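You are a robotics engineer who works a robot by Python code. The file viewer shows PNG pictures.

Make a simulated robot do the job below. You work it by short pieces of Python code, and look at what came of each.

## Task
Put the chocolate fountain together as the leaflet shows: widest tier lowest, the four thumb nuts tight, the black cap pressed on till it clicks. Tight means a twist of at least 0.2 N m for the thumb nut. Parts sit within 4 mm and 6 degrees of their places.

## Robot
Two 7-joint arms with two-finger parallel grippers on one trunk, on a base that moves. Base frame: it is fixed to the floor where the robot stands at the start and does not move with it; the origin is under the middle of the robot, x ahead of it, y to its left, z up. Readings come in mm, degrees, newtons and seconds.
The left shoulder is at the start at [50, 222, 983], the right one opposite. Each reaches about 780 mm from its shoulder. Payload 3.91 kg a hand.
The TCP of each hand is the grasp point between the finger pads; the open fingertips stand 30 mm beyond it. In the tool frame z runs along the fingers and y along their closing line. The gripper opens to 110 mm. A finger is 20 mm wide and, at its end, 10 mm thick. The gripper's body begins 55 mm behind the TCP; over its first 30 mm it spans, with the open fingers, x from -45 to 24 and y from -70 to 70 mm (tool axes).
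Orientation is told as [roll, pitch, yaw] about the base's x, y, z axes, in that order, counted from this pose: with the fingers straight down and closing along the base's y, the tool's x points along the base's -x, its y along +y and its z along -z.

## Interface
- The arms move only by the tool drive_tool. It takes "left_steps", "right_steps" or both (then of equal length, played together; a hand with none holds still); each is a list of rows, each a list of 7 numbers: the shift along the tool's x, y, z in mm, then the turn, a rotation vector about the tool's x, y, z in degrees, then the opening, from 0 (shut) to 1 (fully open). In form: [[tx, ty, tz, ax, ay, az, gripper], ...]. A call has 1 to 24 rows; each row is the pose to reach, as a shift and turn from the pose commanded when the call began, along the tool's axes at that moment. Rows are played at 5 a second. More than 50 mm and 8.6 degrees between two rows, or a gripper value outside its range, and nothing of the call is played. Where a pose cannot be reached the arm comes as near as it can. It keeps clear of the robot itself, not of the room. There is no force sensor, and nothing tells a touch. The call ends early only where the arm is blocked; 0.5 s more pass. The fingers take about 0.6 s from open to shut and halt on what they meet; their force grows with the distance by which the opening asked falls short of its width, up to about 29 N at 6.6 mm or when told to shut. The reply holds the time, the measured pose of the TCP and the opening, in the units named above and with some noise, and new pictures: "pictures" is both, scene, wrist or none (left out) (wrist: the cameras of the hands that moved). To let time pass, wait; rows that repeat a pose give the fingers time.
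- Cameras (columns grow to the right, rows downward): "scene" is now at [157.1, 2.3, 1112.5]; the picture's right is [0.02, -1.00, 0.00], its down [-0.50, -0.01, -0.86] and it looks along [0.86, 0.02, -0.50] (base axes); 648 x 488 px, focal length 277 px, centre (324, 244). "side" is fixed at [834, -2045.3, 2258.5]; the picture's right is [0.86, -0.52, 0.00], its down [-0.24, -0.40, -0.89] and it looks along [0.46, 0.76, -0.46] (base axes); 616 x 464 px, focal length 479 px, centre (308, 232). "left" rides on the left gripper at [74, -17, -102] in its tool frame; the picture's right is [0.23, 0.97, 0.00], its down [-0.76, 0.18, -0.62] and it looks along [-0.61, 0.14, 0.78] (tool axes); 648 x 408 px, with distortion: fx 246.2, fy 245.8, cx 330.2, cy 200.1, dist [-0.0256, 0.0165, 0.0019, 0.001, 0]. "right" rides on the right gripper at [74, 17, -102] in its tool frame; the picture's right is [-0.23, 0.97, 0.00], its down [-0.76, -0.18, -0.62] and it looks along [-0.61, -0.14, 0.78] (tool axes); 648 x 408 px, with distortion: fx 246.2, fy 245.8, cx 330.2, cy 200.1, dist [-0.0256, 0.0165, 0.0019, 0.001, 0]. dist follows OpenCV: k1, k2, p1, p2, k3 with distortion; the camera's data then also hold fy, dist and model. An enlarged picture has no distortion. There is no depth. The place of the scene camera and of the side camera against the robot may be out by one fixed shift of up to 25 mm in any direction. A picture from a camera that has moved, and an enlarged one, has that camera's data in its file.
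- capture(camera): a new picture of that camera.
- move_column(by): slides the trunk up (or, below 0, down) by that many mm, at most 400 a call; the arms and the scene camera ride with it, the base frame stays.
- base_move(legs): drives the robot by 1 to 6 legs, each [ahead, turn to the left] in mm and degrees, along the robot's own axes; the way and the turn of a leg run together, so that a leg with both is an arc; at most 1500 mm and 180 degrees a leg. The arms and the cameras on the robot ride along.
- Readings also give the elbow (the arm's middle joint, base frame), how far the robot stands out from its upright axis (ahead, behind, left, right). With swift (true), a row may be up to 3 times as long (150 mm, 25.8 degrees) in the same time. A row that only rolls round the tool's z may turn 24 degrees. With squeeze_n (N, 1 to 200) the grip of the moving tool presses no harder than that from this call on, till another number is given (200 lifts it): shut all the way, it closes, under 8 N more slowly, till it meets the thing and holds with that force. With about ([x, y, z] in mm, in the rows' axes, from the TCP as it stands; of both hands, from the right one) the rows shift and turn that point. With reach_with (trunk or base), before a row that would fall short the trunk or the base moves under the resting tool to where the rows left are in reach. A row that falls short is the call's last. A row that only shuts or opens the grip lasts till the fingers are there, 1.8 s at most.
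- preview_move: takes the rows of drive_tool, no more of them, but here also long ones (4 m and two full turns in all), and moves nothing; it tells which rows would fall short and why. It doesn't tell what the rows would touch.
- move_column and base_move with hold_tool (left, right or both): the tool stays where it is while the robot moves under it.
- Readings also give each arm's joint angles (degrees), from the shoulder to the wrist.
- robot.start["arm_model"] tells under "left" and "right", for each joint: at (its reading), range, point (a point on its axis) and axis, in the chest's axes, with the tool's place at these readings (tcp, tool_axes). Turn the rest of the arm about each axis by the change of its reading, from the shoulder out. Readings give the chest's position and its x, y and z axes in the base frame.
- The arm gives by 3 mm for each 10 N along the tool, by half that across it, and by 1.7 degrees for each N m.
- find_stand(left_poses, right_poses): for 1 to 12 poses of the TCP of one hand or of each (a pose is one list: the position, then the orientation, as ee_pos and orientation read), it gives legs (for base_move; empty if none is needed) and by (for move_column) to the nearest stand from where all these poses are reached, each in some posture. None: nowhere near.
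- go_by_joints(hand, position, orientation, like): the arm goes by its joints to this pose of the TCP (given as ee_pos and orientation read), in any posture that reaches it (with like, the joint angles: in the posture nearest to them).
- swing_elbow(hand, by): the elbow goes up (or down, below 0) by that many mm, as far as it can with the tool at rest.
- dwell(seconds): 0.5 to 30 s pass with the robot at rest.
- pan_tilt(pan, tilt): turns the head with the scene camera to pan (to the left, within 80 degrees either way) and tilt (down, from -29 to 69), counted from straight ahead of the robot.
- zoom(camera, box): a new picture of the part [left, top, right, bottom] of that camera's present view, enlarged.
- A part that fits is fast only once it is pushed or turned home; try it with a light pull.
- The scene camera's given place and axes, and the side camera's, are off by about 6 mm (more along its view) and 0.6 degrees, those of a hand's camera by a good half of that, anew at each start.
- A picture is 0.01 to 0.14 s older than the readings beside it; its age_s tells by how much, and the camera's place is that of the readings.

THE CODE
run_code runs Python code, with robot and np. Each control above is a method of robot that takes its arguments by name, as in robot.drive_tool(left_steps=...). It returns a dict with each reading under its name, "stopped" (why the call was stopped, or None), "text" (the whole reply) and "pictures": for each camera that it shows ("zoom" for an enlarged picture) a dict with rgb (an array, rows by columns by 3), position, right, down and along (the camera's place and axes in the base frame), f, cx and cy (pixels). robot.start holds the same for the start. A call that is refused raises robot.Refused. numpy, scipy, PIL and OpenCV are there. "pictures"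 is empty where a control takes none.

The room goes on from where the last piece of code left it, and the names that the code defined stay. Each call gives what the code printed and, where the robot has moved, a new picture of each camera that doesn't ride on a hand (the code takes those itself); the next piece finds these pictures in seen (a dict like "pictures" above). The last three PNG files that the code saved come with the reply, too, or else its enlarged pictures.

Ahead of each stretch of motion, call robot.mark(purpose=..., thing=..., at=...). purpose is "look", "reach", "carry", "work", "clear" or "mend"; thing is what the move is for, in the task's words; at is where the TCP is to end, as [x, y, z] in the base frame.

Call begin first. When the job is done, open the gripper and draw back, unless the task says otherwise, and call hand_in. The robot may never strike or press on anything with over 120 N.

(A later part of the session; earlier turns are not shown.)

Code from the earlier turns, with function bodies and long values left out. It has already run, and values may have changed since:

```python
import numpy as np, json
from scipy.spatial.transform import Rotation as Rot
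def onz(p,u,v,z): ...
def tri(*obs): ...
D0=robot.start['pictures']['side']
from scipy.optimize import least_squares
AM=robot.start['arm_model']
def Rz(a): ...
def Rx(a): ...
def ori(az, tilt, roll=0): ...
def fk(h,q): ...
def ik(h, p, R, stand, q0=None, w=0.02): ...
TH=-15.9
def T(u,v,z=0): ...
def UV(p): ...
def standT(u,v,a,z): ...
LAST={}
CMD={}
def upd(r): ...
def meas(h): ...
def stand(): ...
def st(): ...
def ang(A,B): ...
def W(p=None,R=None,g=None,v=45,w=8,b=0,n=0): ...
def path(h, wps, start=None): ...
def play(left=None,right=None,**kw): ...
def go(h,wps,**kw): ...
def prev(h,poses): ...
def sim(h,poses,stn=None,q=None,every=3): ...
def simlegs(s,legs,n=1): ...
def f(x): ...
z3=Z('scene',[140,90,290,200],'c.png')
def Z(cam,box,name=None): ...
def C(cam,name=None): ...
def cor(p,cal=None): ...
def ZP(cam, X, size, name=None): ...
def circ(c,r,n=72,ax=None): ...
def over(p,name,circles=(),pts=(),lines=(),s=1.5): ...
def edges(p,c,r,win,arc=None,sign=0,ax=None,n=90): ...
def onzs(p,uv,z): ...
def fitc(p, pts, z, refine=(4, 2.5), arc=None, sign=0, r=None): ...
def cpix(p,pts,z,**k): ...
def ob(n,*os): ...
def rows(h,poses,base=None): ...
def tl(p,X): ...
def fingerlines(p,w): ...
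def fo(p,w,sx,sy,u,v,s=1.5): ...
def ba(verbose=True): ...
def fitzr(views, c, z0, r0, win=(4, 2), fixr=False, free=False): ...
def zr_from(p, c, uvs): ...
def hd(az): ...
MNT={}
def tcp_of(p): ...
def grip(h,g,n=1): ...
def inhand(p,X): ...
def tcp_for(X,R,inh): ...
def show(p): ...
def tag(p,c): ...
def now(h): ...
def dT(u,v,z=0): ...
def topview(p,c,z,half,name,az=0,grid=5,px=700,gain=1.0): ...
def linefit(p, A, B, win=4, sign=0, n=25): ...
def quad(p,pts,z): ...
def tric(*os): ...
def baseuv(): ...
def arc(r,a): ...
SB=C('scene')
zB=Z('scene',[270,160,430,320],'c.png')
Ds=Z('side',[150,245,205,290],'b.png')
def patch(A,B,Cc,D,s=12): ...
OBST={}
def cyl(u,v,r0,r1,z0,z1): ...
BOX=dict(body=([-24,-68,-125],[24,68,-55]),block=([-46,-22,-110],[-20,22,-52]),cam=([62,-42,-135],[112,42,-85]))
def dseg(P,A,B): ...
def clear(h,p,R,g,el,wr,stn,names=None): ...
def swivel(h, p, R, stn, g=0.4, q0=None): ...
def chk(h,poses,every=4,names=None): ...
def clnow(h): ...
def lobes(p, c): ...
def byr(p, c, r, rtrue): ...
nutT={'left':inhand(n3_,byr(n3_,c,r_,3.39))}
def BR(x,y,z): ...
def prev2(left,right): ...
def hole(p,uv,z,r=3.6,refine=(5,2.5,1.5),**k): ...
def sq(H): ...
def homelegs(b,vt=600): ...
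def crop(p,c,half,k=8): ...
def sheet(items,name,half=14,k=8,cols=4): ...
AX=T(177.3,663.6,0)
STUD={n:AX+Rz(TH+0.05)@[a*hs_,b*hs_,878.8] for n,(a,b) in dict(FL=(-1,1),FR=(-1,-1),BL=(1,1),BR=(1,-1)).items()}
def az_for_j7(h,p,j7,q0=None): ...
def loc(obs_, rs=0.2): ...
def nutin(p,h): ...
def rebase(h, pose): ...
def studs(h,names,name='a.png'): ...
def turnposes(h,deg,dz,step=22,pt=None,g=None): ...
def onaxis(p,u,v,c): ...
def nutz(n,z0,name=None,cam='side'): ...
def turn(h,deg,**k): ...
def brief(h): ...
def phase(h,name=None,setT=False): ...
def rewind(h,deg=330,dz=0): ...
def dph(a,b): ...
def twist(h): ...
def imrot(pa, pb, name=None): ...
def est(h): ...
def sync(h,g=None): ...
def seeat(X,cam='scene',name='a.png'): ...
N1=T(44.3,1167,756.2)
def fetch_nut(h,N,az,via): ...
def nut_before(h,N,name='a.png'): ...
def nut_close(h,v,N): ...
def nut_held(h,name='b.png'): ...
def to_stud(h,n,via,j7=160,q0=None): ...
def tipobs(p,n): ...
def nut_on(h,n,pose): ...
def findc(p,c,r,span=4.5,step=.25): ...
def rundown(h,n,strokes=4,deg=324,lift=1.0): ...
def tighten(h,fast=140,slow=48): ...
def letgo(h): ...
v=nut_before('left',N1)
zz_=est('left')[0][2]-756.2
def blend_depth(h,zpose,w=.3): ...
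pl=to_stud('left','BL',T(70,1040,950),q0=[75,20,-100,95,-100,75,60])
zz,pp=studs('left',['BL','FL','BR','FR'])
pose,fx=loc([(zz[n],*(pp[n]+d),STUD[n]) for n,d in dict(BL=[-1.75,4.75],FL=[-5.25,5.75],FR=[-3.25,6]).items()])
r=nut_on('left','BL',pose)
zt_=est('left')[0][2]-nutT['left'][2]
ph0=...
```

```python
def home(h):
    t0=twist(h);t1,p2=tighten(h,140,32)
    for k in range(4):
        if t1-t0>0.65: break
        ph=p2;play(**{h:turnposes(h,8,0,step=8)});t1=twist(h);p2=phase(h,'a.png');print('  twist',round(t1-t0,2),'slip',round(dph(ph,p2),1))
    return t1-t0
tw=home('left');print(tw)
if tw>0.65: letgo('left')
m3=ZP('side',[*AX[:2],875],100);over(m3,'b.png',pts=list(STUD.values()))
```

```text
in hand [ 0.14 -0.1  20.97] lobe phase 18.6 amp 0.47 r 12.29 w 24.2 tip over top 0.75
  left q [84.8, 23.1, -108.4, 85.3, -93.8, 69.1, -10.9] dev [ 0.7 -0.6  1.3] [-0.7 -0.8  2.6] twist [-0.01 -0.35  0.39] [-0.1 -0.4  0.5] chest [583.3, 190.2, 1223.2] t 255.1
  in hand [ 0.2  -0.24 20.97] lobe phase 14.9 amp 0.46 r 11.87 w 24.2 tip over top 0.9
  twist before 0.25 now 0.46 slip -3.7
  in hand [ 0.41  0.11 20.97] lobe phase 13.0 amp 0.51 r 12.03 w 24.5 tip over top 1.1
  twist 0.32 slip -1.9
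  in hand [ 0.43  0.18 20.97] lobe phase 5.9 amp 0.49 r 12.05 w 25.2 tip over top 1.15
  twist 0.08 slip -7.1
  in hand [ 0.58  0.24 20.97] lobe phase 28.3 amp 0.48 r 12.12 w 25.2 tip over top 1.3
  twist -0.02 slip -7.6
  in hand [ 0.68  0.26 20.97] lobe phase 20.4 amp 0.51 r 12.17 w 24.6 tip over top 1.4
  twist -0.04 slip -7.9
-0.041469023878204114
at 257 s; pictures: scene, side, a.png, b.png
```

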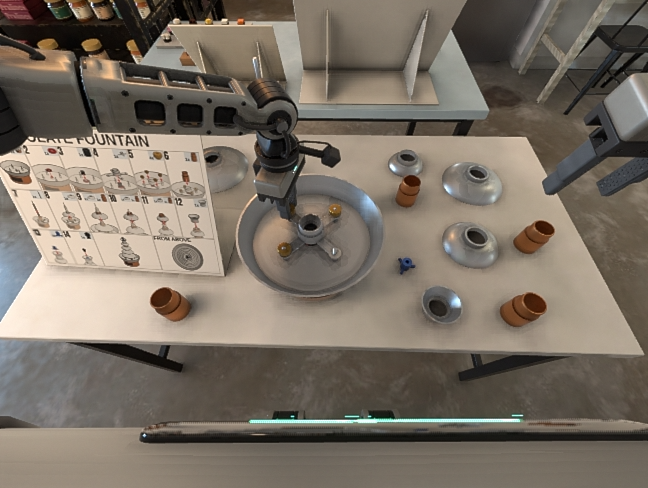

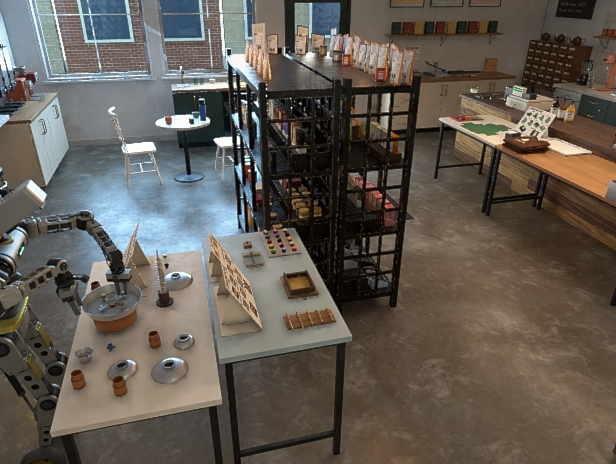

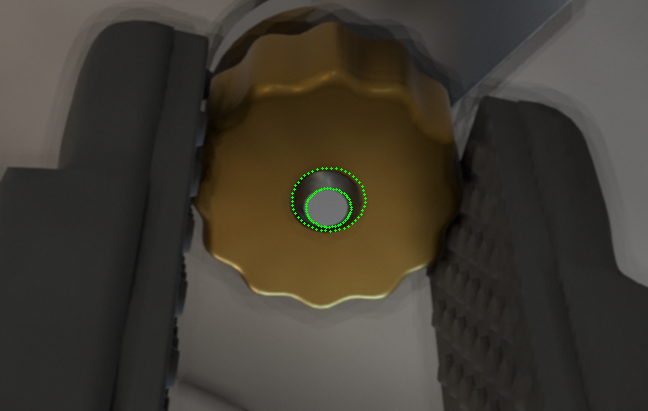

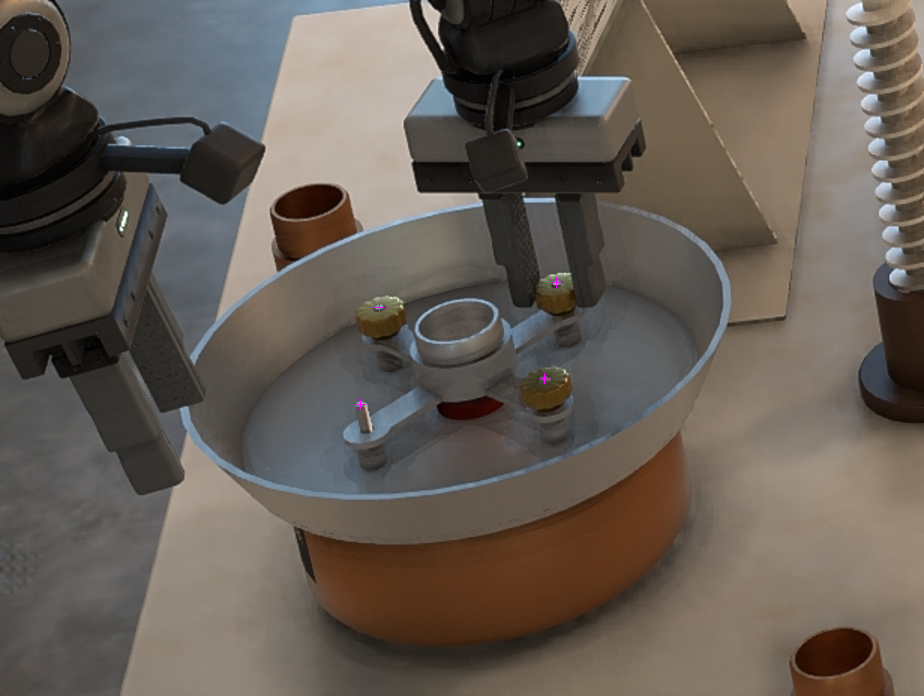

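```python
ph=phase('left');play(left=grip('left',0,1)+turnposes('left',13,0,step=13),squeeze_n=200);t1=twist('left');p2=phase('left','a.png');print('twist',t1,'slip',dph(ph,p2))
```

```text
in hand [ 0.69  0.21 20.97] lobe phase 20.4 amp 0.53 r 12.21 w 24.6 tip over top 1.45
  in hand [ 1.01  0.18 20.96] lobe phase 9.9 amp 0.44 r 12.29 w 24.6 tip over top 1.5
twist 0.905806559761321 slip -10.514077784982247
at 258 s; pictures: scene, side, a.png
```

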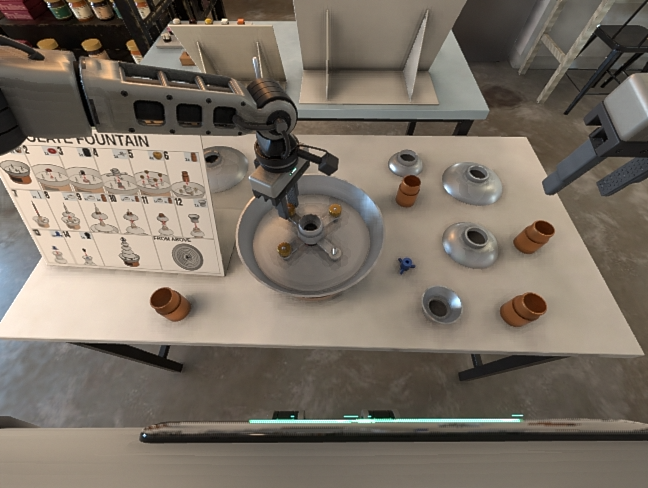

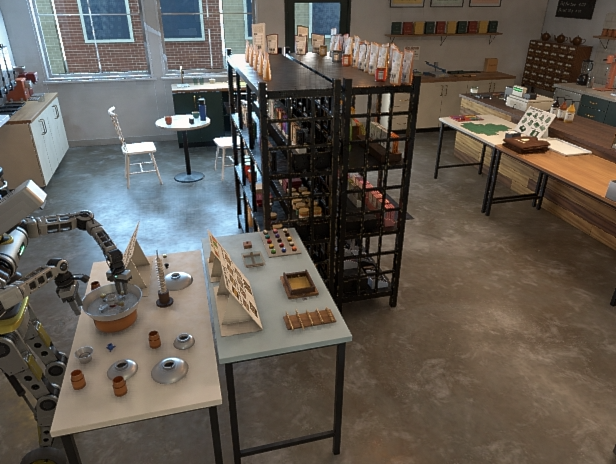

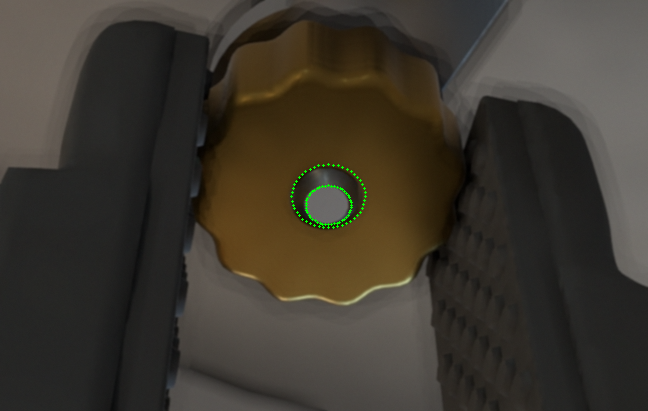

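```python
letgo('left')
o1=cpix(Ds,[(243,320),(335,301),(290,287),(287,336)],785,refine=(2,));o2=cpix(zB,[(307,67),(362,66),(334,47),(334,86)],785,refine=(2,));o3=cpix(z3,[(113,228),(200,213),(165,192),(150,248)],785,refine=(2,))
TI1=tric(o1,o2,o3)
print('rim',zr_from(zB,TI1,[(225,100),(438,110),(332,185),(260,160),(405,160),(330,24)]),'collar foot',zr_from(z3,TI1,[(108,245),(150,267),(190,262),(212,235)]),zr_from(Ds,TI1,[(238,337),(285,353),(339,325)]),'collar top out',zr_from(zB,TI1,[(303,67),(366,66),(334,44)]))
p=ZP('side',est('left')[0]+[0,0,70],170);a,R=est('left')
cam=np.array([74,-17,-102.]);Mx=MNT['left'][1];pts=[a+R@(cam+Mx@[x,y,z]) for x in(-19,19) for y in(-19,19) for z in(0,-38)]
over(p,'a.png',pts=pts);over(z3,'b.png',circles=[(TI1,23),(TI1,26.5),(TI1-[0,0,10],26.5)])
```

```text
hand moved [-1.14  0.28 -0.29] turned [ 0.09  0.59 -0.7 ] 128
  spring back: readings 0.6 picture 0.7 joint 7 1.0 => Nm 0.41
  circle [478.2 960.2 785. ] r 24.95 err 0.21 px 289.8 311.5
  circle [473.4 964.7 785. ] r 22.77 err 0.1 px 334.3 65.0
  circle [474.4 964.  785. ] r 22.79 err 0.1 px 154.4 219.2
  tri [475.7 964.  783.6] [2.4, 2.3, 0.9]
rim [742.31  94.52] collar foot [774.15  29.91] [773.33  27.52] collar top out [783.06  26.58]
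at 258 s; pictures: scene, side, a.png, b.png
```

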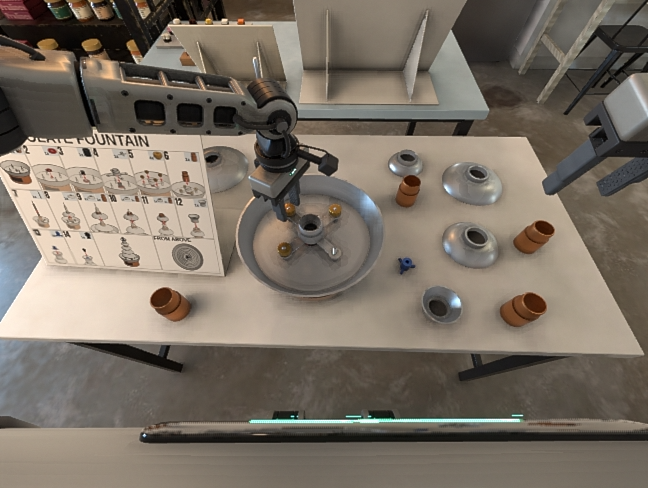

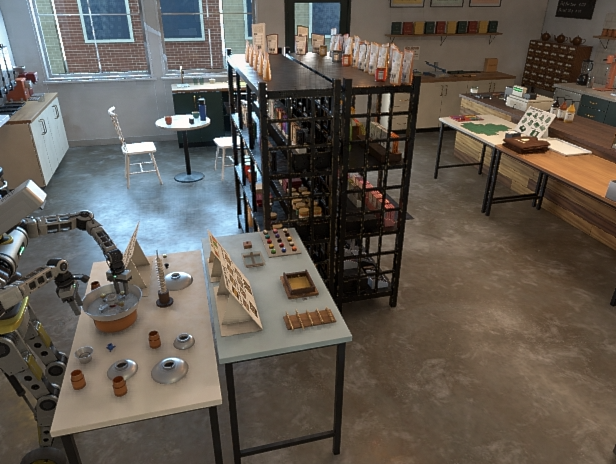

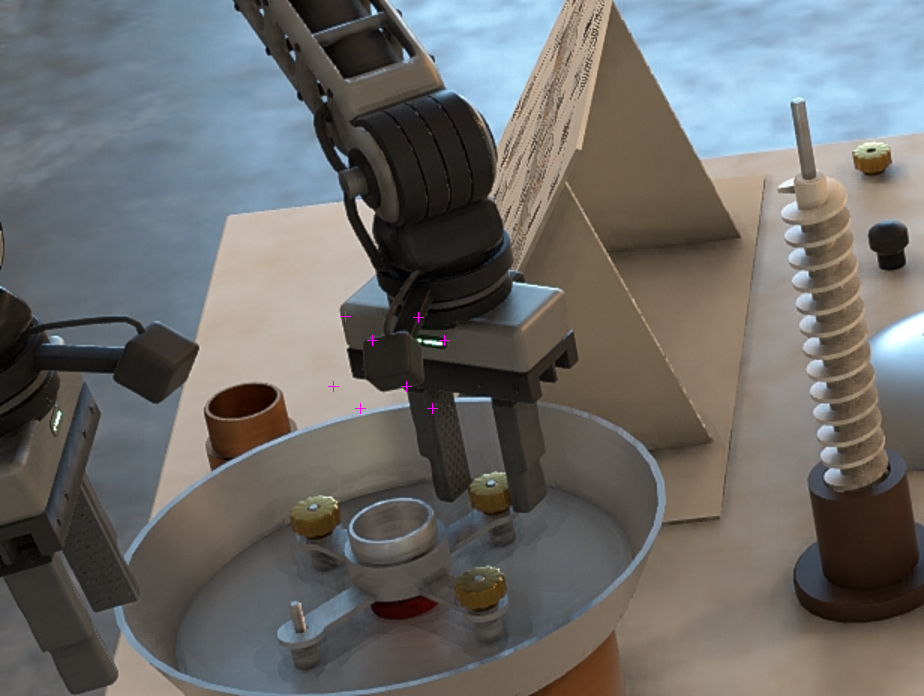

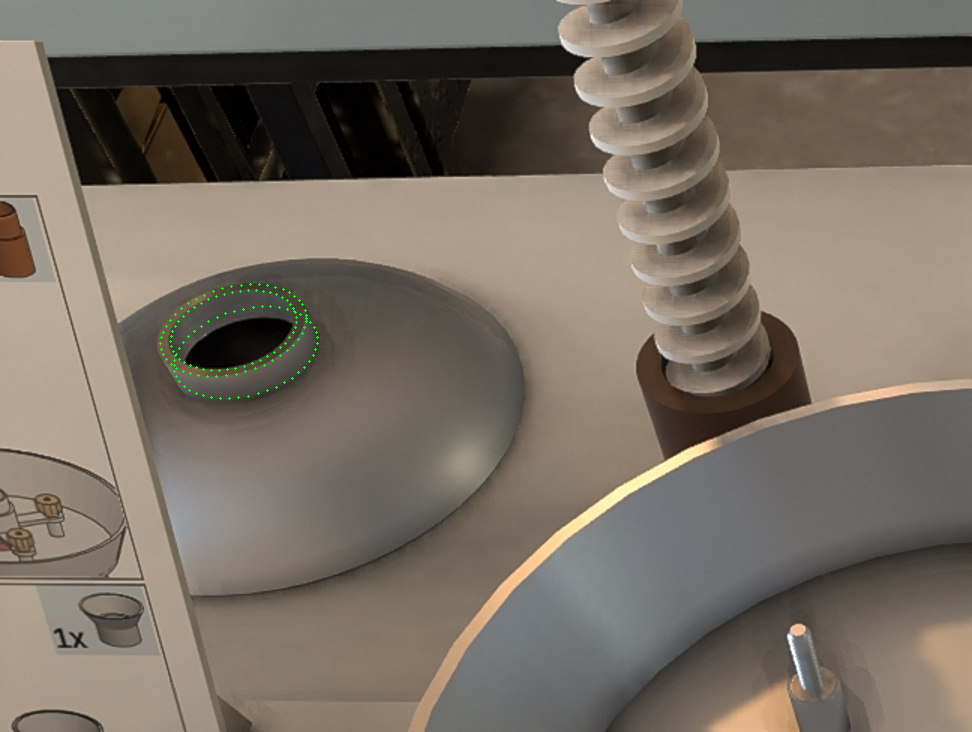

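```python
def clear(h,p,R,g,el,wr,stn,names=None):
    sh=np.array([stn[0],stn[1],stn[3]])+Rz(stn[2])@[50,222 if h=='left' else -222,0];out=[]
    for n,P in OBST.items():
        if names and n not in names: continue
        Q=(P-p)@R;w=g*55;d=dict(upper=dseg(P,sh,el)-55,elbow=np.linalg.norm(P-el,axis=1).min()-68,fore=dseg(P,el,wr)-45,wrist=np.linalg.norm(P-wr,axis=1).min()-56,neck=dseg(P,p-R[:,2]*135,wr)-45)
        B={k:BOX[k] for k in('body','block')};B['f1']=([-10,w,-55],[10,w+16,30]);B['f2']=([-10,-w-16,-55],[10,-w,30]);B['arm']=([0,-28,-150],[85,28,-118])
        for k,(lo,hi) in B.items(): d[k]=np.linalg.norm(np.maximum(np.maximum(lo-Q,Q-hi),0),axis=1).min()
        Qc=(Q-MNT[h][0])@MNT[h][1];d['cam']=np.linalg.norm(np.maximum(np.maximum([-16,-16,-34]-Qc,Qc-[16,16,3]),0),axis=1).min()
        k=min(d,key=d.get);out.append((round(d[k]),n,k))
    return min(out)
def sidegrip(c,zlow,az,tilt=60,back=2.5):
    # TCP for a tilted grip on an upright cylinder about c, with the fingertips' low corner at height zlow, 'back' past the axis
    R=ori(TH+az,tilt,180);corner=np.array([c[0],c[1],zlow])+hd(TH+az)*back;return corner-R@[-10,0,30],R
del OBST['tubeL'];OBST['tubeL']=cyl(53.3,944.5,26,26,740,811)
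N3=T(413.5,1263.7,756.2)
for cu,cv,a in[(400,1605,-105),(420,1605,-120)]:
    sB=standT(cu,cv,a,1224);print('STAND',cu,cv,a)
    swivel('right',N3+[0,0,20],ori(TH-20,0,180),sB,q0=[72,-3,-120,60,-90,56,-10])
    p,R=sidegrip(TI1,775,-100);print(' tier',UV(p));swivel('left',p,R,sB,g=.7,q0=[55,10,-90,70,-140,40,0])
```

```text
STAND 400 1605 -105
   [  41.   -6.  -83.   72. -140.   85.   -9.] 0.0 el [ 169. 1412. 1005.] (10, 'leaflet', 'fore')
   [  53.   -6.  -98.   72. -125.   76.   -0.] 0.0 el [ 160. 1376. 1045.] (-7, 'leaflet', 'fore')
   [  63.   -8. -111.   72. -112.   67.    5.] 0.0 el [ 165. 1350. 1085.] (-14, 'leaflet', 'fore')
   [  72.  -13. -124.   72. -100.   57.    8.] 0.0 el [ 183. 1333. 1125.] (-7, 'leaflet', 'fore')
   [  81.  -20. -137.   72.  -85.   46.    9.] 0.0 el [ 213. 1325. 1165.] (11, 'leaflet', 'fore')
   [  83.  -22. -140.   72.  -80.   43.    8.] 0.1 el [ 223. 1324. 1174.] (15, 'leaflet', 'fore')
 tier [478.9 982.2 798.7]
   [  19.  -22.   36.   72. -163.   26.  -53.] 6.8 el [ 477. 1422.  965.] (117, 'leaflet', 'f1')
STAND 420 1605 -120
   [  27.  -21.  -67.   60. -163.   90.  -33.] 0.0 el [ 245. 1497.  987.] (48, 'leaflet', 'fore')
   [  40.  -18.  -84.   60. -142.   84.  -22.] 0.0 el [ 209. 1462. 1013.] (31, 'leaflet', 'fore')
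   [  53.  -19. -102.   60. -122.   75.  -13.] 0.0 el [ 193. 1429. 1053.] (16, 'leaflet', 'fore')
   [  63.  -22. -116.   60. -106.   65.   -9.] 0.0 el [ 196. 1405. 1093.] (10, 'leaflet', 'fore')
 tier [478.9 982.2 798.7]
   [  16.  -22.   49.   85. -163.   29.  -51.] 2.4 el [ 458. 1421.  957.] (117, 'leaflet', 'f1')
at 258 s; pictures: none, as the robot has not moved
```

```python
def ikj(h,p,R,stn,q0,j,val):
    Rb=Rz(stn[2]);o=np.array([stn[0],stn[1],stn[3]]);pc=Rb.T@(p-o);Rc=Rb.T@R;rg=np.array(AM[h]['range'])
    def f(x):
        a,B,P=fk(h,x);return np.r_[a-pc,Rot.from_matrix(B@Rc.T).as_rotvec()*200,0.1*(x[j]-val)]
    s=least_squares(f,np.clip(q0,rg[:,0]+1.1,rg[:,1]-1.1),bounds=(rg[:,0]+1,rg[:,1]-1));P=fk(h,s.x)[2]@Rb.T+o
    return s.x.round(),round(np.linalg.norm(s.fun[:6]),1),P[3],P[5]
for cu in (420,490,560):
  for a in (-65,-80,-95):
    sB=standT(cu,1602,a,1224);line=f'{cu} {a} R:'
    for j3 in(-105,-120,-135):
        p,R=N3+[0,0,20],ori(TH-20,0,180);q,e,el,wr=ikj('right',p,R,sB,[72,-3,-120,60,-90,56,-10],2,j3);line+=f' {clear("right",p,R,.4,el,wr,sB,["leaflet"])[0]}({e})'
    line+=' L:'
    for az in(-85,-105,-125):
        p,R=sidegrip(TI1,775,az);q,e,el,wr=ikj('left',p,R,sB,[50,5,-80,50,-120,30,0],2,-85);line+=f' az{az} {q.astype(int).tolist()}({e})'
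    print(line)
```

```text
420 -65 R: -28(0.0) -9(0.0) 14(0.0) L: az-85 [60, -22, -116, 30, -163, 27, 92](57.0) az-105 [50, -22, -80, 18, -163, 5, 39](35.7) az-125 [54, -22, -88, 11, -31, 15, -93](43.8)
420 -80 R: -35(0.0) -13(0.0) 12(0.0) L: az-85 [57, -21, -132, 16, -163, 32, 113](0.5) az-105 [35, -21, 1, 32, -163, 11, -39](4.6) az-125 [53, -6, -85, 19, -20, 14, -100](0.0)
420 -95 R: -30(0.0) -16(0.0) 9(0.0) L: az-85 [72, 2, -140, 55, -163, 51, 134](0.5) az-105 [23, -22, 23, 60, -163, 23, -52](5.1) az-125 [45, 25, -76, 56, -163, 5, 43](0.1)
490 -65 R: -21(0.0) -7(0.0) 10(0.0) L: az-85 [59, -22, -108, 36, -163, 29, 84](88.6) az-105 [50, -22, -86, 27, -163, 11, 46](62.3) az-125 [52, -22, -90, 21, -58, 7, -65](59.6)
490 -80 R: -30(0.0) -12(0.0) 10(0.0) L: az-85 [59, -22, -126, 25, -163, 36, 109](28.9) az-105 [60, -22, -142, 19, -163, 16, 113](12.6) az-125 [53, -18, -85, 8, -17, 12, -103](9.2)
490 -95 R: -22(0.0) -12(0.0) 11(0.0) L: az-85 [64, -7, -128, 39, -163, 50, 121](0.3) az-105 [26, -22, 15, 49, -163, 13, -46](18.3) az-125 [43, 13, -68, 50, -163, 9, 35](0.3)
560 -65 R: -8(0.0) 0(0.0) 11(0.0) L: az-85 [57, -22, -102, 40, -163, 30, 77](125.4) az-105 [50, -22, -88, 34, -163, 15, 47](96.7) az-125 [50, -22, -90, 30, -129, 5, 5](87.0)
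560 -80 R: -19(0.0) -7(0.0) 9(0.0) L: az-85 [61, -22, -119, 31, -163, 38, 103](65.8) az-105 [60, -22, -119, 24, -163, 20, 90](41.1) az-125 [52, -22, -88, 12, -30, 3, -87](29.4)
560 -95 R: -9(0.0) -4(0.0) 12(0.0) L: az-85 [55, -22, -121, 14, -163, 42, 110](11.4) az-105 [66, -14, -146, 33, -163, 32, 128](2.8) az-125 [43, -1, -58, 36, -163, 9, 23](0.7)
at 258 s; pictures: none, as the robot has not moved
```

```python
zq=Z('side',[195,225,275,345],'a.png')
for n,(u,v) in dict(a=(224,171),b=(275,179),c=(301,116)).items(): print('small leaflet base',UV(onz(cor(SB),u,v,741)).round())
print('top',UV(tri((cor(SB),283,42),(cor(D0),211,250))[0]),UV(tri((cor(SB),245,102),(cor(D0),208,231))[0]))
for a,zc_ in ((-80,1224),(-92,1224),(-92,1160)):
    sB=standT(420,1602,a,zc_);print('STAND',a,zc_)
    for t in(-15,-25,-32):
        R=ori(TH-10,t,180);p=N3-[0,0,5]-R[:,2]*26;print('  R tilt',t,[(clear("right",p,R,.4,*s[2:],sB,["leaflet"])[0],s[1],s[0][[1,4,5]].tolist()) for s in[ikj('right',p,R,sB,[72,-3,-120,60,-90,56,-10],2,j3) for j3 in(-110,-122,-134)]])
    for az in(-100,-120,-135,-150):
        p,R=sidegrip(TI1,775,az,55);print('  L az',az,[(s[0].astype(int).tolist(),s[1]) for s in[ikj('left',p,R,sB,[50,5,-80,50,-80,30,0],2,j3) for j3 in(-80,-110)]])
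```

```text
small leaflet base [851. 962. 741.]
small leaflet base [696. 960. 741.]
small leaflet base [702. 661. 741.]
top [ 684.4  792.1 1013.7] [ 686.6 1027.7 1009.1]
STAND -80 1224
  R tilt -15 [(-8, np.float64(0.0), [12.0, -113.0, 80.0]), (18, np.float64(0.0), [8.0, -103.0, 70.0]), (45, np.float64(0.0), [2.0, -93.0, 60.0])]
  R tilt -25 [(0, np.float64(0.0), [5.0, -109.0, 89.0]), (28, np.float64(0.0), [1.0, -98.0, 80.0]), (58, np.float64(0.0), [-5.0, -86.0, 70.0])]
  R tilt -32 [(4, np.float64(0.0), [-0.0, -108.0, 94.0]), (32, np.float64(0.0), [-4.0, -96.0, 86.0]), (62, np.float64(0.0), [-9.0, -83.0, 78.0])]
  L az -100 [([66, -12, -136, 32, -163, 20, 112], np.float64(2.5)), ([67, -13, -141, 32, -163, 20, 117], np.float64(1.5))]
  L az -120 [([53, -4, -80, 27, -89, 9, -33], np.float64(0.0)), ([60, -5, -110, 27, -17, 3, -74], np.float64(0.0))]
  L az -135 [([56, -10, -80, 8, -39, 28, -91], np.float64(9.6)), ([58, -10, -110, 8, -5, 27, -95], np.float64(9.6))]
  L az -150 [([58, -8, -80, 8, -41, 39, -97], np.float64(32.9)), ([60, -8, -110, 8, -9, 38, -100], np.float64(32.9))]
STAND -92 1224
  R tilt -15 [(-11, np.float64(0.0), [-1.0, -112.0, 81.0]), (13, np.float64(0.0), [-5.0, -101.0, 72.0]), (39, np.float64(0.0), [-11.0, -88.0, 62.0])]
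  R tilt -25 [(0, np.float64(0.0), [-9.0, -112.0, 90.0]), (22, np.float64(0.0), [-12.0, -99.0, 82.0]), (48, np.float64(0.0), [-17.0, -85.0, 74.0])]
  R tilt -32 [(13, np.float64(0.0), [-15.0, -113.0, 96.0]), (28, np.float64(0.0), [-18.0, -99.0, 89.0]), (51, np.float64(0.0), [-22.0, -85.0, 82.0])]
  L az -100 [([77, 1, -146, 55, -163, 33, 129], np.float64(11.9)), ([77, 1, -146, 55, -163, 33, 129], np.float64(11.9))]
  L az -120 [([50, 19, -80, 54, -158, 13, 44], np.float64(0.0)), ([52, 20, -86, 54, -163, 12, 53], np.float64(0.4))]
  L az -135 [([52, 19, -80, 44, -59, 15, -63], np.float64(0.0)), ([63, 18, -110, 44, 14, 10, -110], np.float64(0.0))]
  L az -150 [([56, 7, -80, 14, -33, 42, -99], np.float64(0.0)), ([60, 7, -110, 14, 0, 41, -104], np.float64(0.0))]
STAND -92 1160
  R tilt -15 [(-22, np.float64(0.0), [1.0, -104.0, 84.0]), (8, np.float64(0.0), [-4.0, -93.0, 73.0]), (40, np.float64(0.0), [-11.0, -79.0, 61.0])]
  R tilt -25 [(-20, np.float64(0.0), [-6.0, -103.0, 94.0]), (14, np.float64(0.0), [-11.0, -90.0, 83.0]), (49, np.float64(0.0), [-17.0, -76.0, 72.0])]
  R tilt -32 [(-18, np.float64(0.0), [-11.0, -103.0, 100.0]), (14, np.float64(0.0), [-15.0, -89.0, 91.0]), (47, np.float64(0.0), [-21.0, -75.0, 81.0])]
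  L az -100 [([87, 7, -143, 71, -163, 38, 127], np.float64(4.7)), ([88, 5, -146, 71, -163, 37, 131], np.float64(4.3))]
  L az -120 [([54, 26, -80, 69, -154, 23, 43], np.float64(0.0)), ([65, 26, -99, 69, -163, 19, 68], np.float64(0.2))]
  L az -135 [([56, 27, -80, 61, -94, 17, -23], np.float64(0.0)), ([71, 26, -110, 61, -43, 4, -51], np.float64(0.0))]
  L az -150 [([59, 23, -80, 46, -52, 32, -73], np.float64(0.0)), ([71, 22, -110, 46, -10, 27, -92], np.float64(0.0))]
at 258 s; pictures: a.png
```

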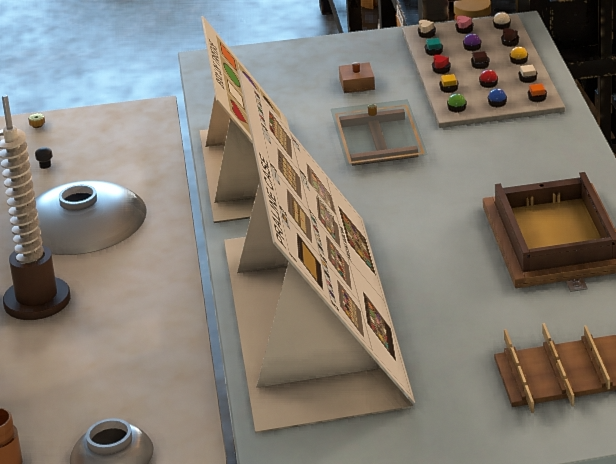

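```python
OBST['leaf2']=np.vstack([patch(T(851,660,741),T(851,962,741),T(715,962,960),T(715,660,960)),patch(T(696,660,741),T(696,900,741),T(740,900,920),T(740,660,920)),patch(T(690,180,741),T(690,630,741),T(700,630,1020),T(700,180,1020))])
sync('left');sync('right');p0=CMD['left'][0].copy();eL=BR(440,120,1090);a0=np.degrees(np.arctan2(CMD['left'][1][1,0],CMD['left'][1][0,0]))
pl=path('left',[W(p0+[0,0,22],v=12,b=.5),W(p0+dT(-5,0,90),ori(a0+15,4,180),0.5,v=35,b=1),W(eL,ori(stand()[2]-48,35,180),0.72,v=35)]);print(len(pl));chk('left',pl,3)
b=baseuv();legs=[[-40,0],arc(-95,90-b[2])];s=simlegs(b,legs)[-1];legs+=[[1305-s[1],0],arc(410,-90)];s=simlegs(b,legs)[-1];legs+=[[315-s[0],0],arc(95,-90)];legs=[[float(x),float(y)] for x,y in legs];print(simlegs(b,legs).round())
```

```text
12
  0 [  86.   23. -108.   86.  -92.   70.  -57.] 0.0 el [  76.  938. 1198.] (43, 'bowl', 'f2')
  3 [  93.   29. -103.   93.  -85.   75.  -41.] 0.0 el [  64.  964. 1233.] (90, 'bowl', 'f2')
  6 [ 95.  40. -99. 104. -86.  67. -20.] 0.0 el [  33. 1013. 1241.] (115, 'leaflet', 'body')
  9 [ 97.  50. -96. 115. -91.  60.   3.] 0.0 el [  -4. 1049. 1245.] (110, 'leaflet', 'f2')
  11 [ 97.  56. -94. 122. -98.  57.  22.] 0.0 el [ -26. 1068. 1246.] (109, 'leaflet', 'f2')
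 worst (43, 'bowl', 'f2', 0)
every row is in reach
[[-282.  602.    2.]
 [-373.  507.   90.]
 [-373. 1305.   90.]
 [  37. 1715.    0.]
 [ 315. 1715.    0.]
 [ 410. 1620.  -90.]]
at 258 s; pictures: scene, side
```

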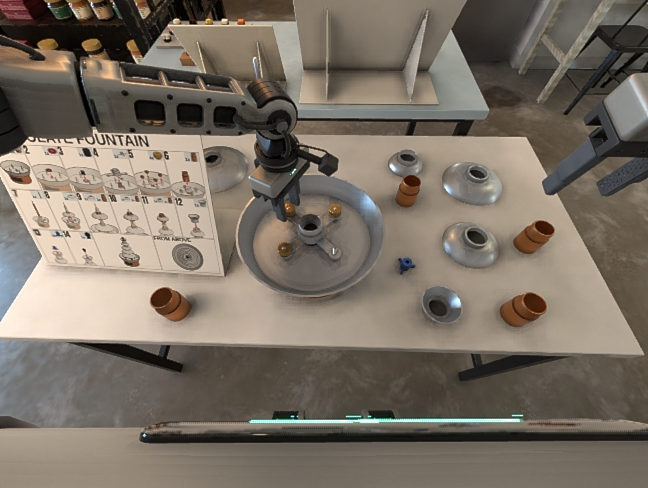

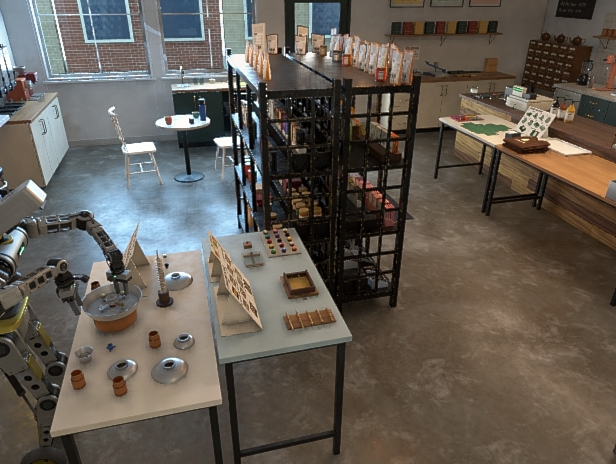

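```python
robot.mark(purpose='clear',thing='thumb nut',at=eL.round().tolist())
r=play(left=pl)
if not r['stopped']:
    robot.mark(purpose='reach',thing='last thumb nut and widest tier',at=T(530,1180,1090).round().tolist())
    r=upd(robot.base_move(legs=legs));sync('left');sync('right');st();print(baseuv());seeat(N3);seeat(TI1,name='b.png')
```

```text
left [1505.5, 537.6, 1089.4] uv [ 550.8 1189. ] [-0.4, 35.2, 26.2] w 79.2 q [99.9, 55.5, -96.6, 122.5, -97.5, 55.4, 22.6] elb [ 885. 1397. 1252.] dev [-0.2  0.6 -0.6] [-0.1  0.1  0. ]
right [1141.2, 737.8, 1089.4] uv [ 145.6 1281.7] [-0.1, 10.1, 72.5] w 54.4 q [133.1, 75.8, -123.8, 133.3, -85.7, 83.8, 57.0] elb [ -75. 1498. 1279.] dev [-0.7 -1.2  0.1] [-0.  0.  0.]
t 279.1 base [1505.0, 990.3, -105.2] chest [1506.7, 990.7, 1222.4] head [0.0, 57.9]
[ 426.3 1624.2  -89.3]
at 279 s; pictures: scene, side, a.png, b.png
```

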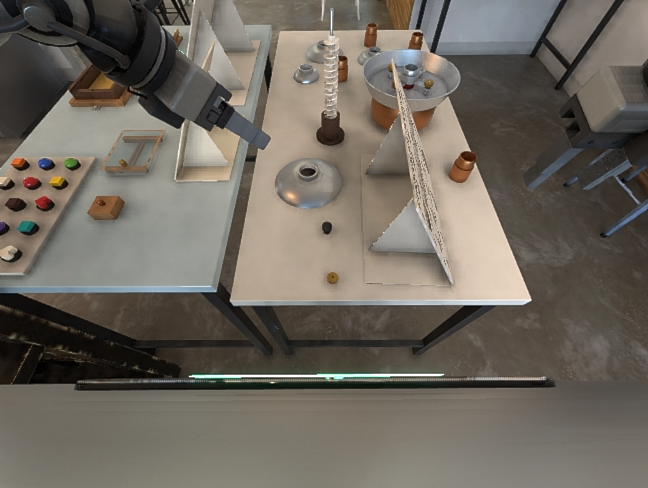

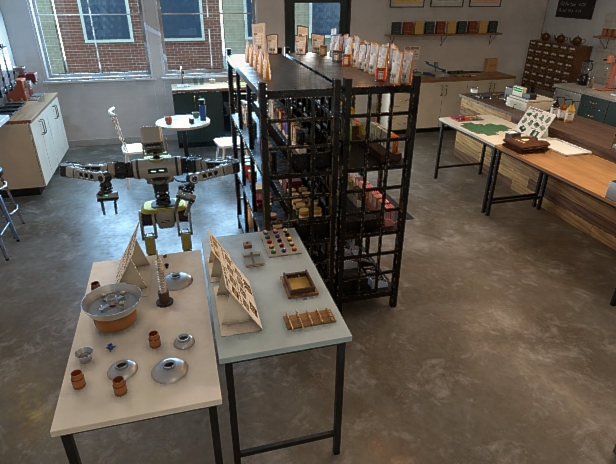

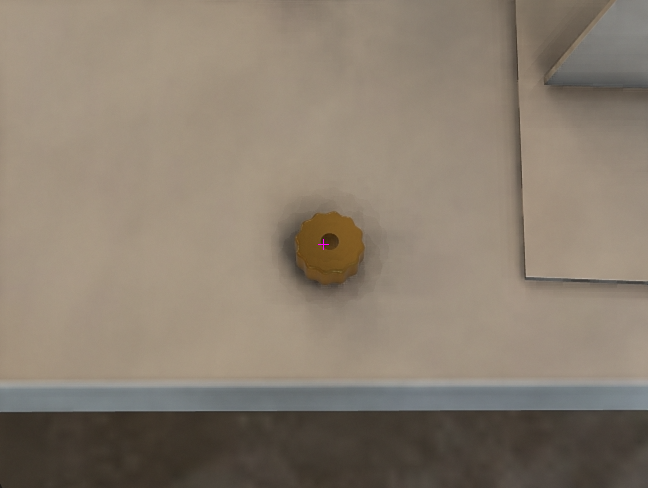

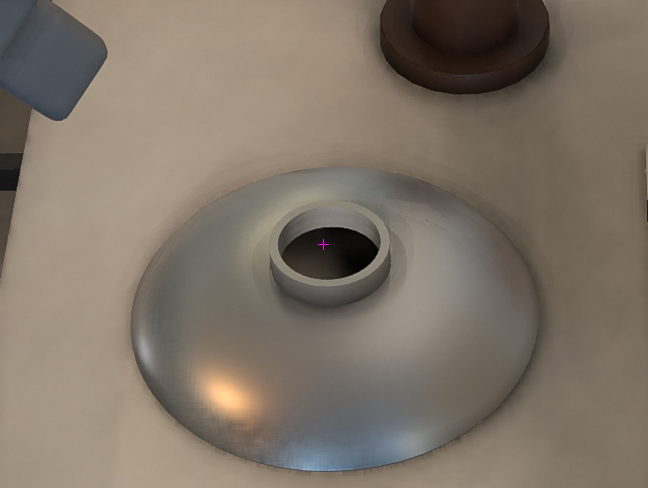

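```python
def simp(h,poses,stn,q,every=4,names=None):
    worst=(999,);out=[]
    for i,(p,R,g) in enumerate(poses):
        q,e,el,wr=ik(h,p,R,stn,q,w=0.01);c=clear(h,p,R,g,el,wr,stn,names);worst=min(worst,(*c,i));out.append((el,wr,p))
        if e>1 or i==len(poses)-1 or (every and i%every==0): print(' ',i,q,e,'el',UV(el).round(),c)
    print(' worst',worst);return q,out
dzc=-75;s2=stand();s2[3]+=dzc
SL=[CMD['left'][0]+[0,0,dzc],CMD['left'][1],CMD['left'][2]];SR=[CMD['right'][0]+[0,0,dzc],CMD['right'][1],CMD['right'][2]]
TI1=T(474.8,964,783.5);N3=T(412.8,1263.5,756.2)
gT,RT=sidegrip(TI1,775,-142,55);preT=gT+[0,0,55]-hd(TH-142)*12
pl=path('left',[W(T(590,1110,930),ori(TH-142,48,180),0.72,v=30,b=1.5),W(preT,RT,v=28),W(gT,v=15)],SL);print(len(pl));ql,ol=simp('left',pl,s2,LAST['left_joint angles'],2)
RN=ori(TH-10,-25,180);gN=N3-[0,0,5]-RN[:,2]*26;preN=gN+[0,0,70]
pr=path('right',[W(T(215,1290,1095),ori(TH-72,4,180),0.42,v=36,b=1),W(T(400,1275,1085),ori(TH-35,-12,180),v=36,b=1.5),W(preN,RN,v=36),W(gN,v=15)],SR);print(len(pr));qr,orr=simp('right',pr,s2,LAST['right_joint angles'],2)
```

```text
15
  0 [ 96.  57. -98. 119. -99.  49.  17.] 0.0 el [ 892. 1403. 1163.] (96, 'shelf', 'elbow')
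  2 [ 88.  58. -99. 110. -96.  36.   2.] 0.0 el [ 893. 1406. 1138.] (95, 'shelf', 'elbow')
  4 [ 81.  53. -98.  99. -89.  28. -11.] 0.0 el [ 878. 1388. 1115.] (109, 'shelf', 'elbow')
  6 [ 77.  44. -96.  88. -85.  25. -18.] 0.0 el [ 846. 1359. 1095.] (107, 'leaf2', 'body')
  8 [ 72.  35. -91.  74. -78.  25. -28.] 0.0 el [ 808. 1336. 1068.] (96, 'leaf2', 'body')
  10 [ 67.  24. -83.  57. -72.  27. -43.] 0.0 el [ 756. 1321. 1038.] (93, 'leaf2', 'wrist')
  12 [ 63.  20. -80.  50. -69.  28. -51.] 0.0 el [ 736. 1322. 1021.] (95, 'leaf2', 'wrist')
  14 [ 60.  15. -76.  41. -66.  29. -60.] 0.0 el [ 712. 1323. 1005.] (103, 'leaf2', 'wrist')
 worst (93, 'leaf2', 'wrist', 10)
20
  0 [ 135.   70. -120.  132.  -78.   86.   53.] 0.0 el [ -67. 1480. 1222.] (80, 'leaflet', 'f2')
  2 [ 136.   58. -113.  126.  -64.   88.   46.] 0.0 el [ -35. 1444. 1266.] (69, 'leaflet', 'f2')
  4 [ 131.   41. -109.  119.  -59.   87.   39.] 0.0 el [  28. 1387. 1298.] (60, 'leaflet', 'f2')
  6 [ 126.   24. -105.  107.  -55.   90.   30.] 0.0 el [ 106. 1340. 1306.] (60, 'leaflet', 'f1')
  8 [ 120.   13. -106.  100.  -57.   90.   22.] 0.0 el [ 163. 1314. 1290.] (71, 'leaflet', 'f1')
  10 [ 113.    7. -111.   98.  -64.   87.   18.] 0.0 el [ 192. 1295. 1257.] (89, 'leaflet', 'f1')
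  12 [ 105.    1. -117.   93.  -70.   84.   12.] 0.0 el [ 225. 1283. 1216.] (93, 'leaflet', 'block')
  14 [  97.   -6. -123.   85.  -76.   82.    6.] 0.0 el [ 260. 1280. 1170.] (75, 'leaflet', 'fore')
  16 [  93.   -8. -125.   82.  -78.   80.    6.] 0.0 el [ 266. 1280. 1151.] (58, 'leaflet', 'fore')
  18 [  89.   -9. -127.   79.  -80.   78.    5.] 0.0 el [ 271. 1281. 1131.] (41, 'leaflet', 'fore')
  19 [  87.  -10. -128.   77.  -81.   77.    5.] 0.0 el [ 275. 1283. 1121.] (34, 'leaflet', 'fore')
 worst (34, 'leaflet', 'fore', 19)
at 279 s; pictures: none, as the robot has not moved
```

```python
robot.mark(purpose='reach',thing='widest tier (left hand) and last thumb nut (right hand)',at=preT.round().tolist())
upd(robot.move_column(by=dzc));sync('left');sync('right')
RN=ori(TH+15,-25,180);gN=N3-[0,0,5]-RN[:,2]*26;preN=gN+[0,0,65]
pl=path('left',[W(T(590,1110,930),ori(TH-142,48,180),0.72,v=24,b=1.5),W(preT,RT,v=22)])
pr=path('right',[W(T(215,1290,1095),ori(TH-70,4,180),0.42,v=36,b=1),W(T(400,1280,1085),ori(TH-25,-12,180),v=36,b=1.5),W(preN,RN,v=36)])
_=simp('right',pr+path('right',[W(gN,v=15)],pr[-1]),stand(),LAST['right_joint angles'],0)
if prev2(pl,pr):
    r=play(left=pl,right=pr);st();clnow('left');clnow('right')
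    t1_=ZP('left',TI1,90,'a.png');n1_=ZP('right',N3,50,'b.png');Rp=C('right','c.png')
```

```text
20 [  88.  -10. -129.   85.  -92.   76.   -7.] 0.0 el [ 277. 1284. 1128.] (38, 'leaflet', 'fore')
 worst (38, 'leaflet', 'fore', 20)
every row is in reach
left [1396.9, 351.9, 855.5] uv [497.3 980.6] [-0.2, 54.8, 21.8] w 79.2 q [67.3, 24.0, -84.2, 56.7, -70.0, 26.9, -43.8] elb [ 757. 1317. 1037.] dev [-0.1 -0.8  0.1] [-0.  -0.2 -0.1]
right [1403.8, 648.0, 837.4] uv [ 422.8 1267.3] [-0.1, -25.3, 179.0] w 45.6 q [98.3, -8.2, -125.1, 92.7, -85.6, 78.7, -7.2] elb [ 264. 1281. 1179.] dev [-0.3  1.1 -2.4] [ 0.1  0.3 -0.1]
t 284.3 base [1505.0, 990.3, -105.2] chest [1507.1, 991.1, 1147.0] head [0.0, 57.9]
left clearance (92, 'leaf2', 'wrist')
right clearance (79, 'leaflet', 'fore')
at 284 s; pictures: scene, side, a.png, b.png, c.png
```

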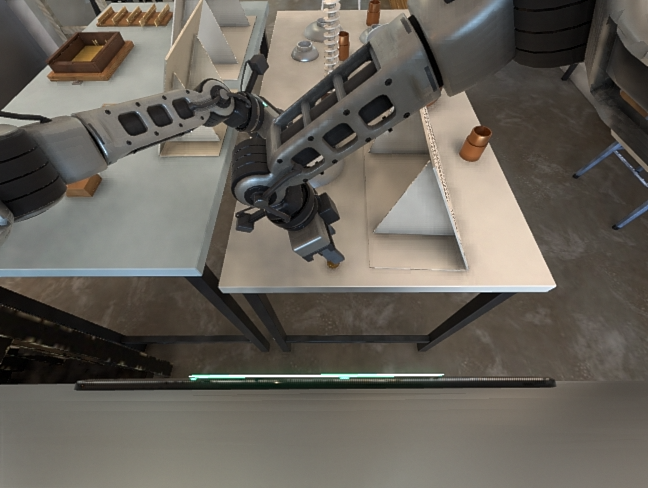

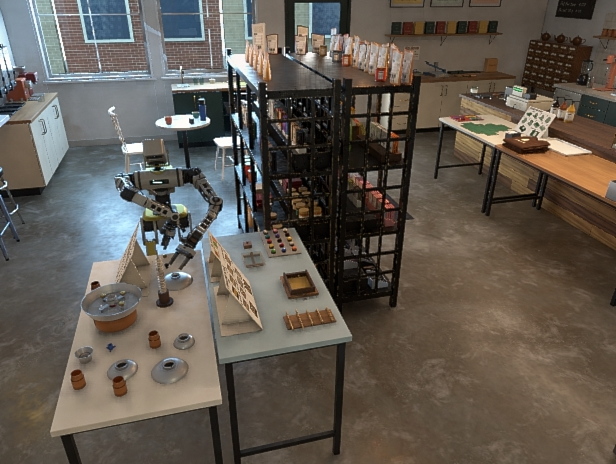

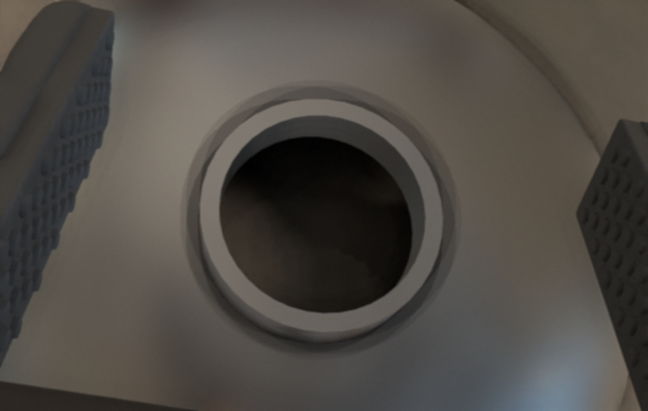

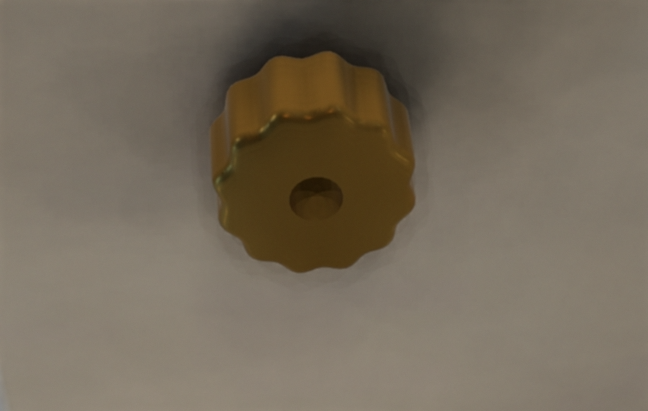

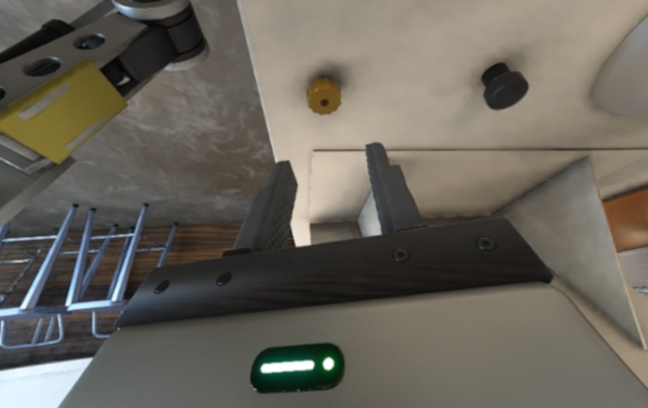

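```python
ci=fitc(t1_,[(219,215),(425,220),(320,117),(322,313)],783.5,refine=(4,2));co=fitc(t1_,[(200,215),(443,220),(320,99),(325,332)],783.5,refine=(3,2),arc=[(150,20)]);print(UV(ci[0]),ci[1:],UV(co[0]),co[1:])
fitzr([(t1_,[(230,330)],0)],ci[0],772,ci[1],fixr=True,win=(8,3));x=fitzr([(t1_,[(70,130)],0)],ci[0],774,co[1],fixr=True,win=(5,2))
tsd=ZP('side',TI1,60);over(tsd,'a.png',circles=[(ci[0],co[1]),(ci[0]-[0,0,10],co[1])],s=2)
over(t1_,'b.png',circles=[(ci[0],ci[1]),(ci[0]-[0,0,10],co[1])])
c=findc(n1_,N3,3.39);print('nut',UV(c))
```

```text
[475.7 964.8 783.5] (22.985556926392434, 0.020712965931039662) [475.8 964.9 783.5] (27.128808168520596, 0.02564286011891248)
  z 771.23 r 22.99 off [-0.  0.] err 0.01 36
  z 773.13 r 27.13 off [0. 0.] err 0.06 22
nut [ 414.  1264.6  756.2]
at 284 s; pictures: a.png, b.png
```

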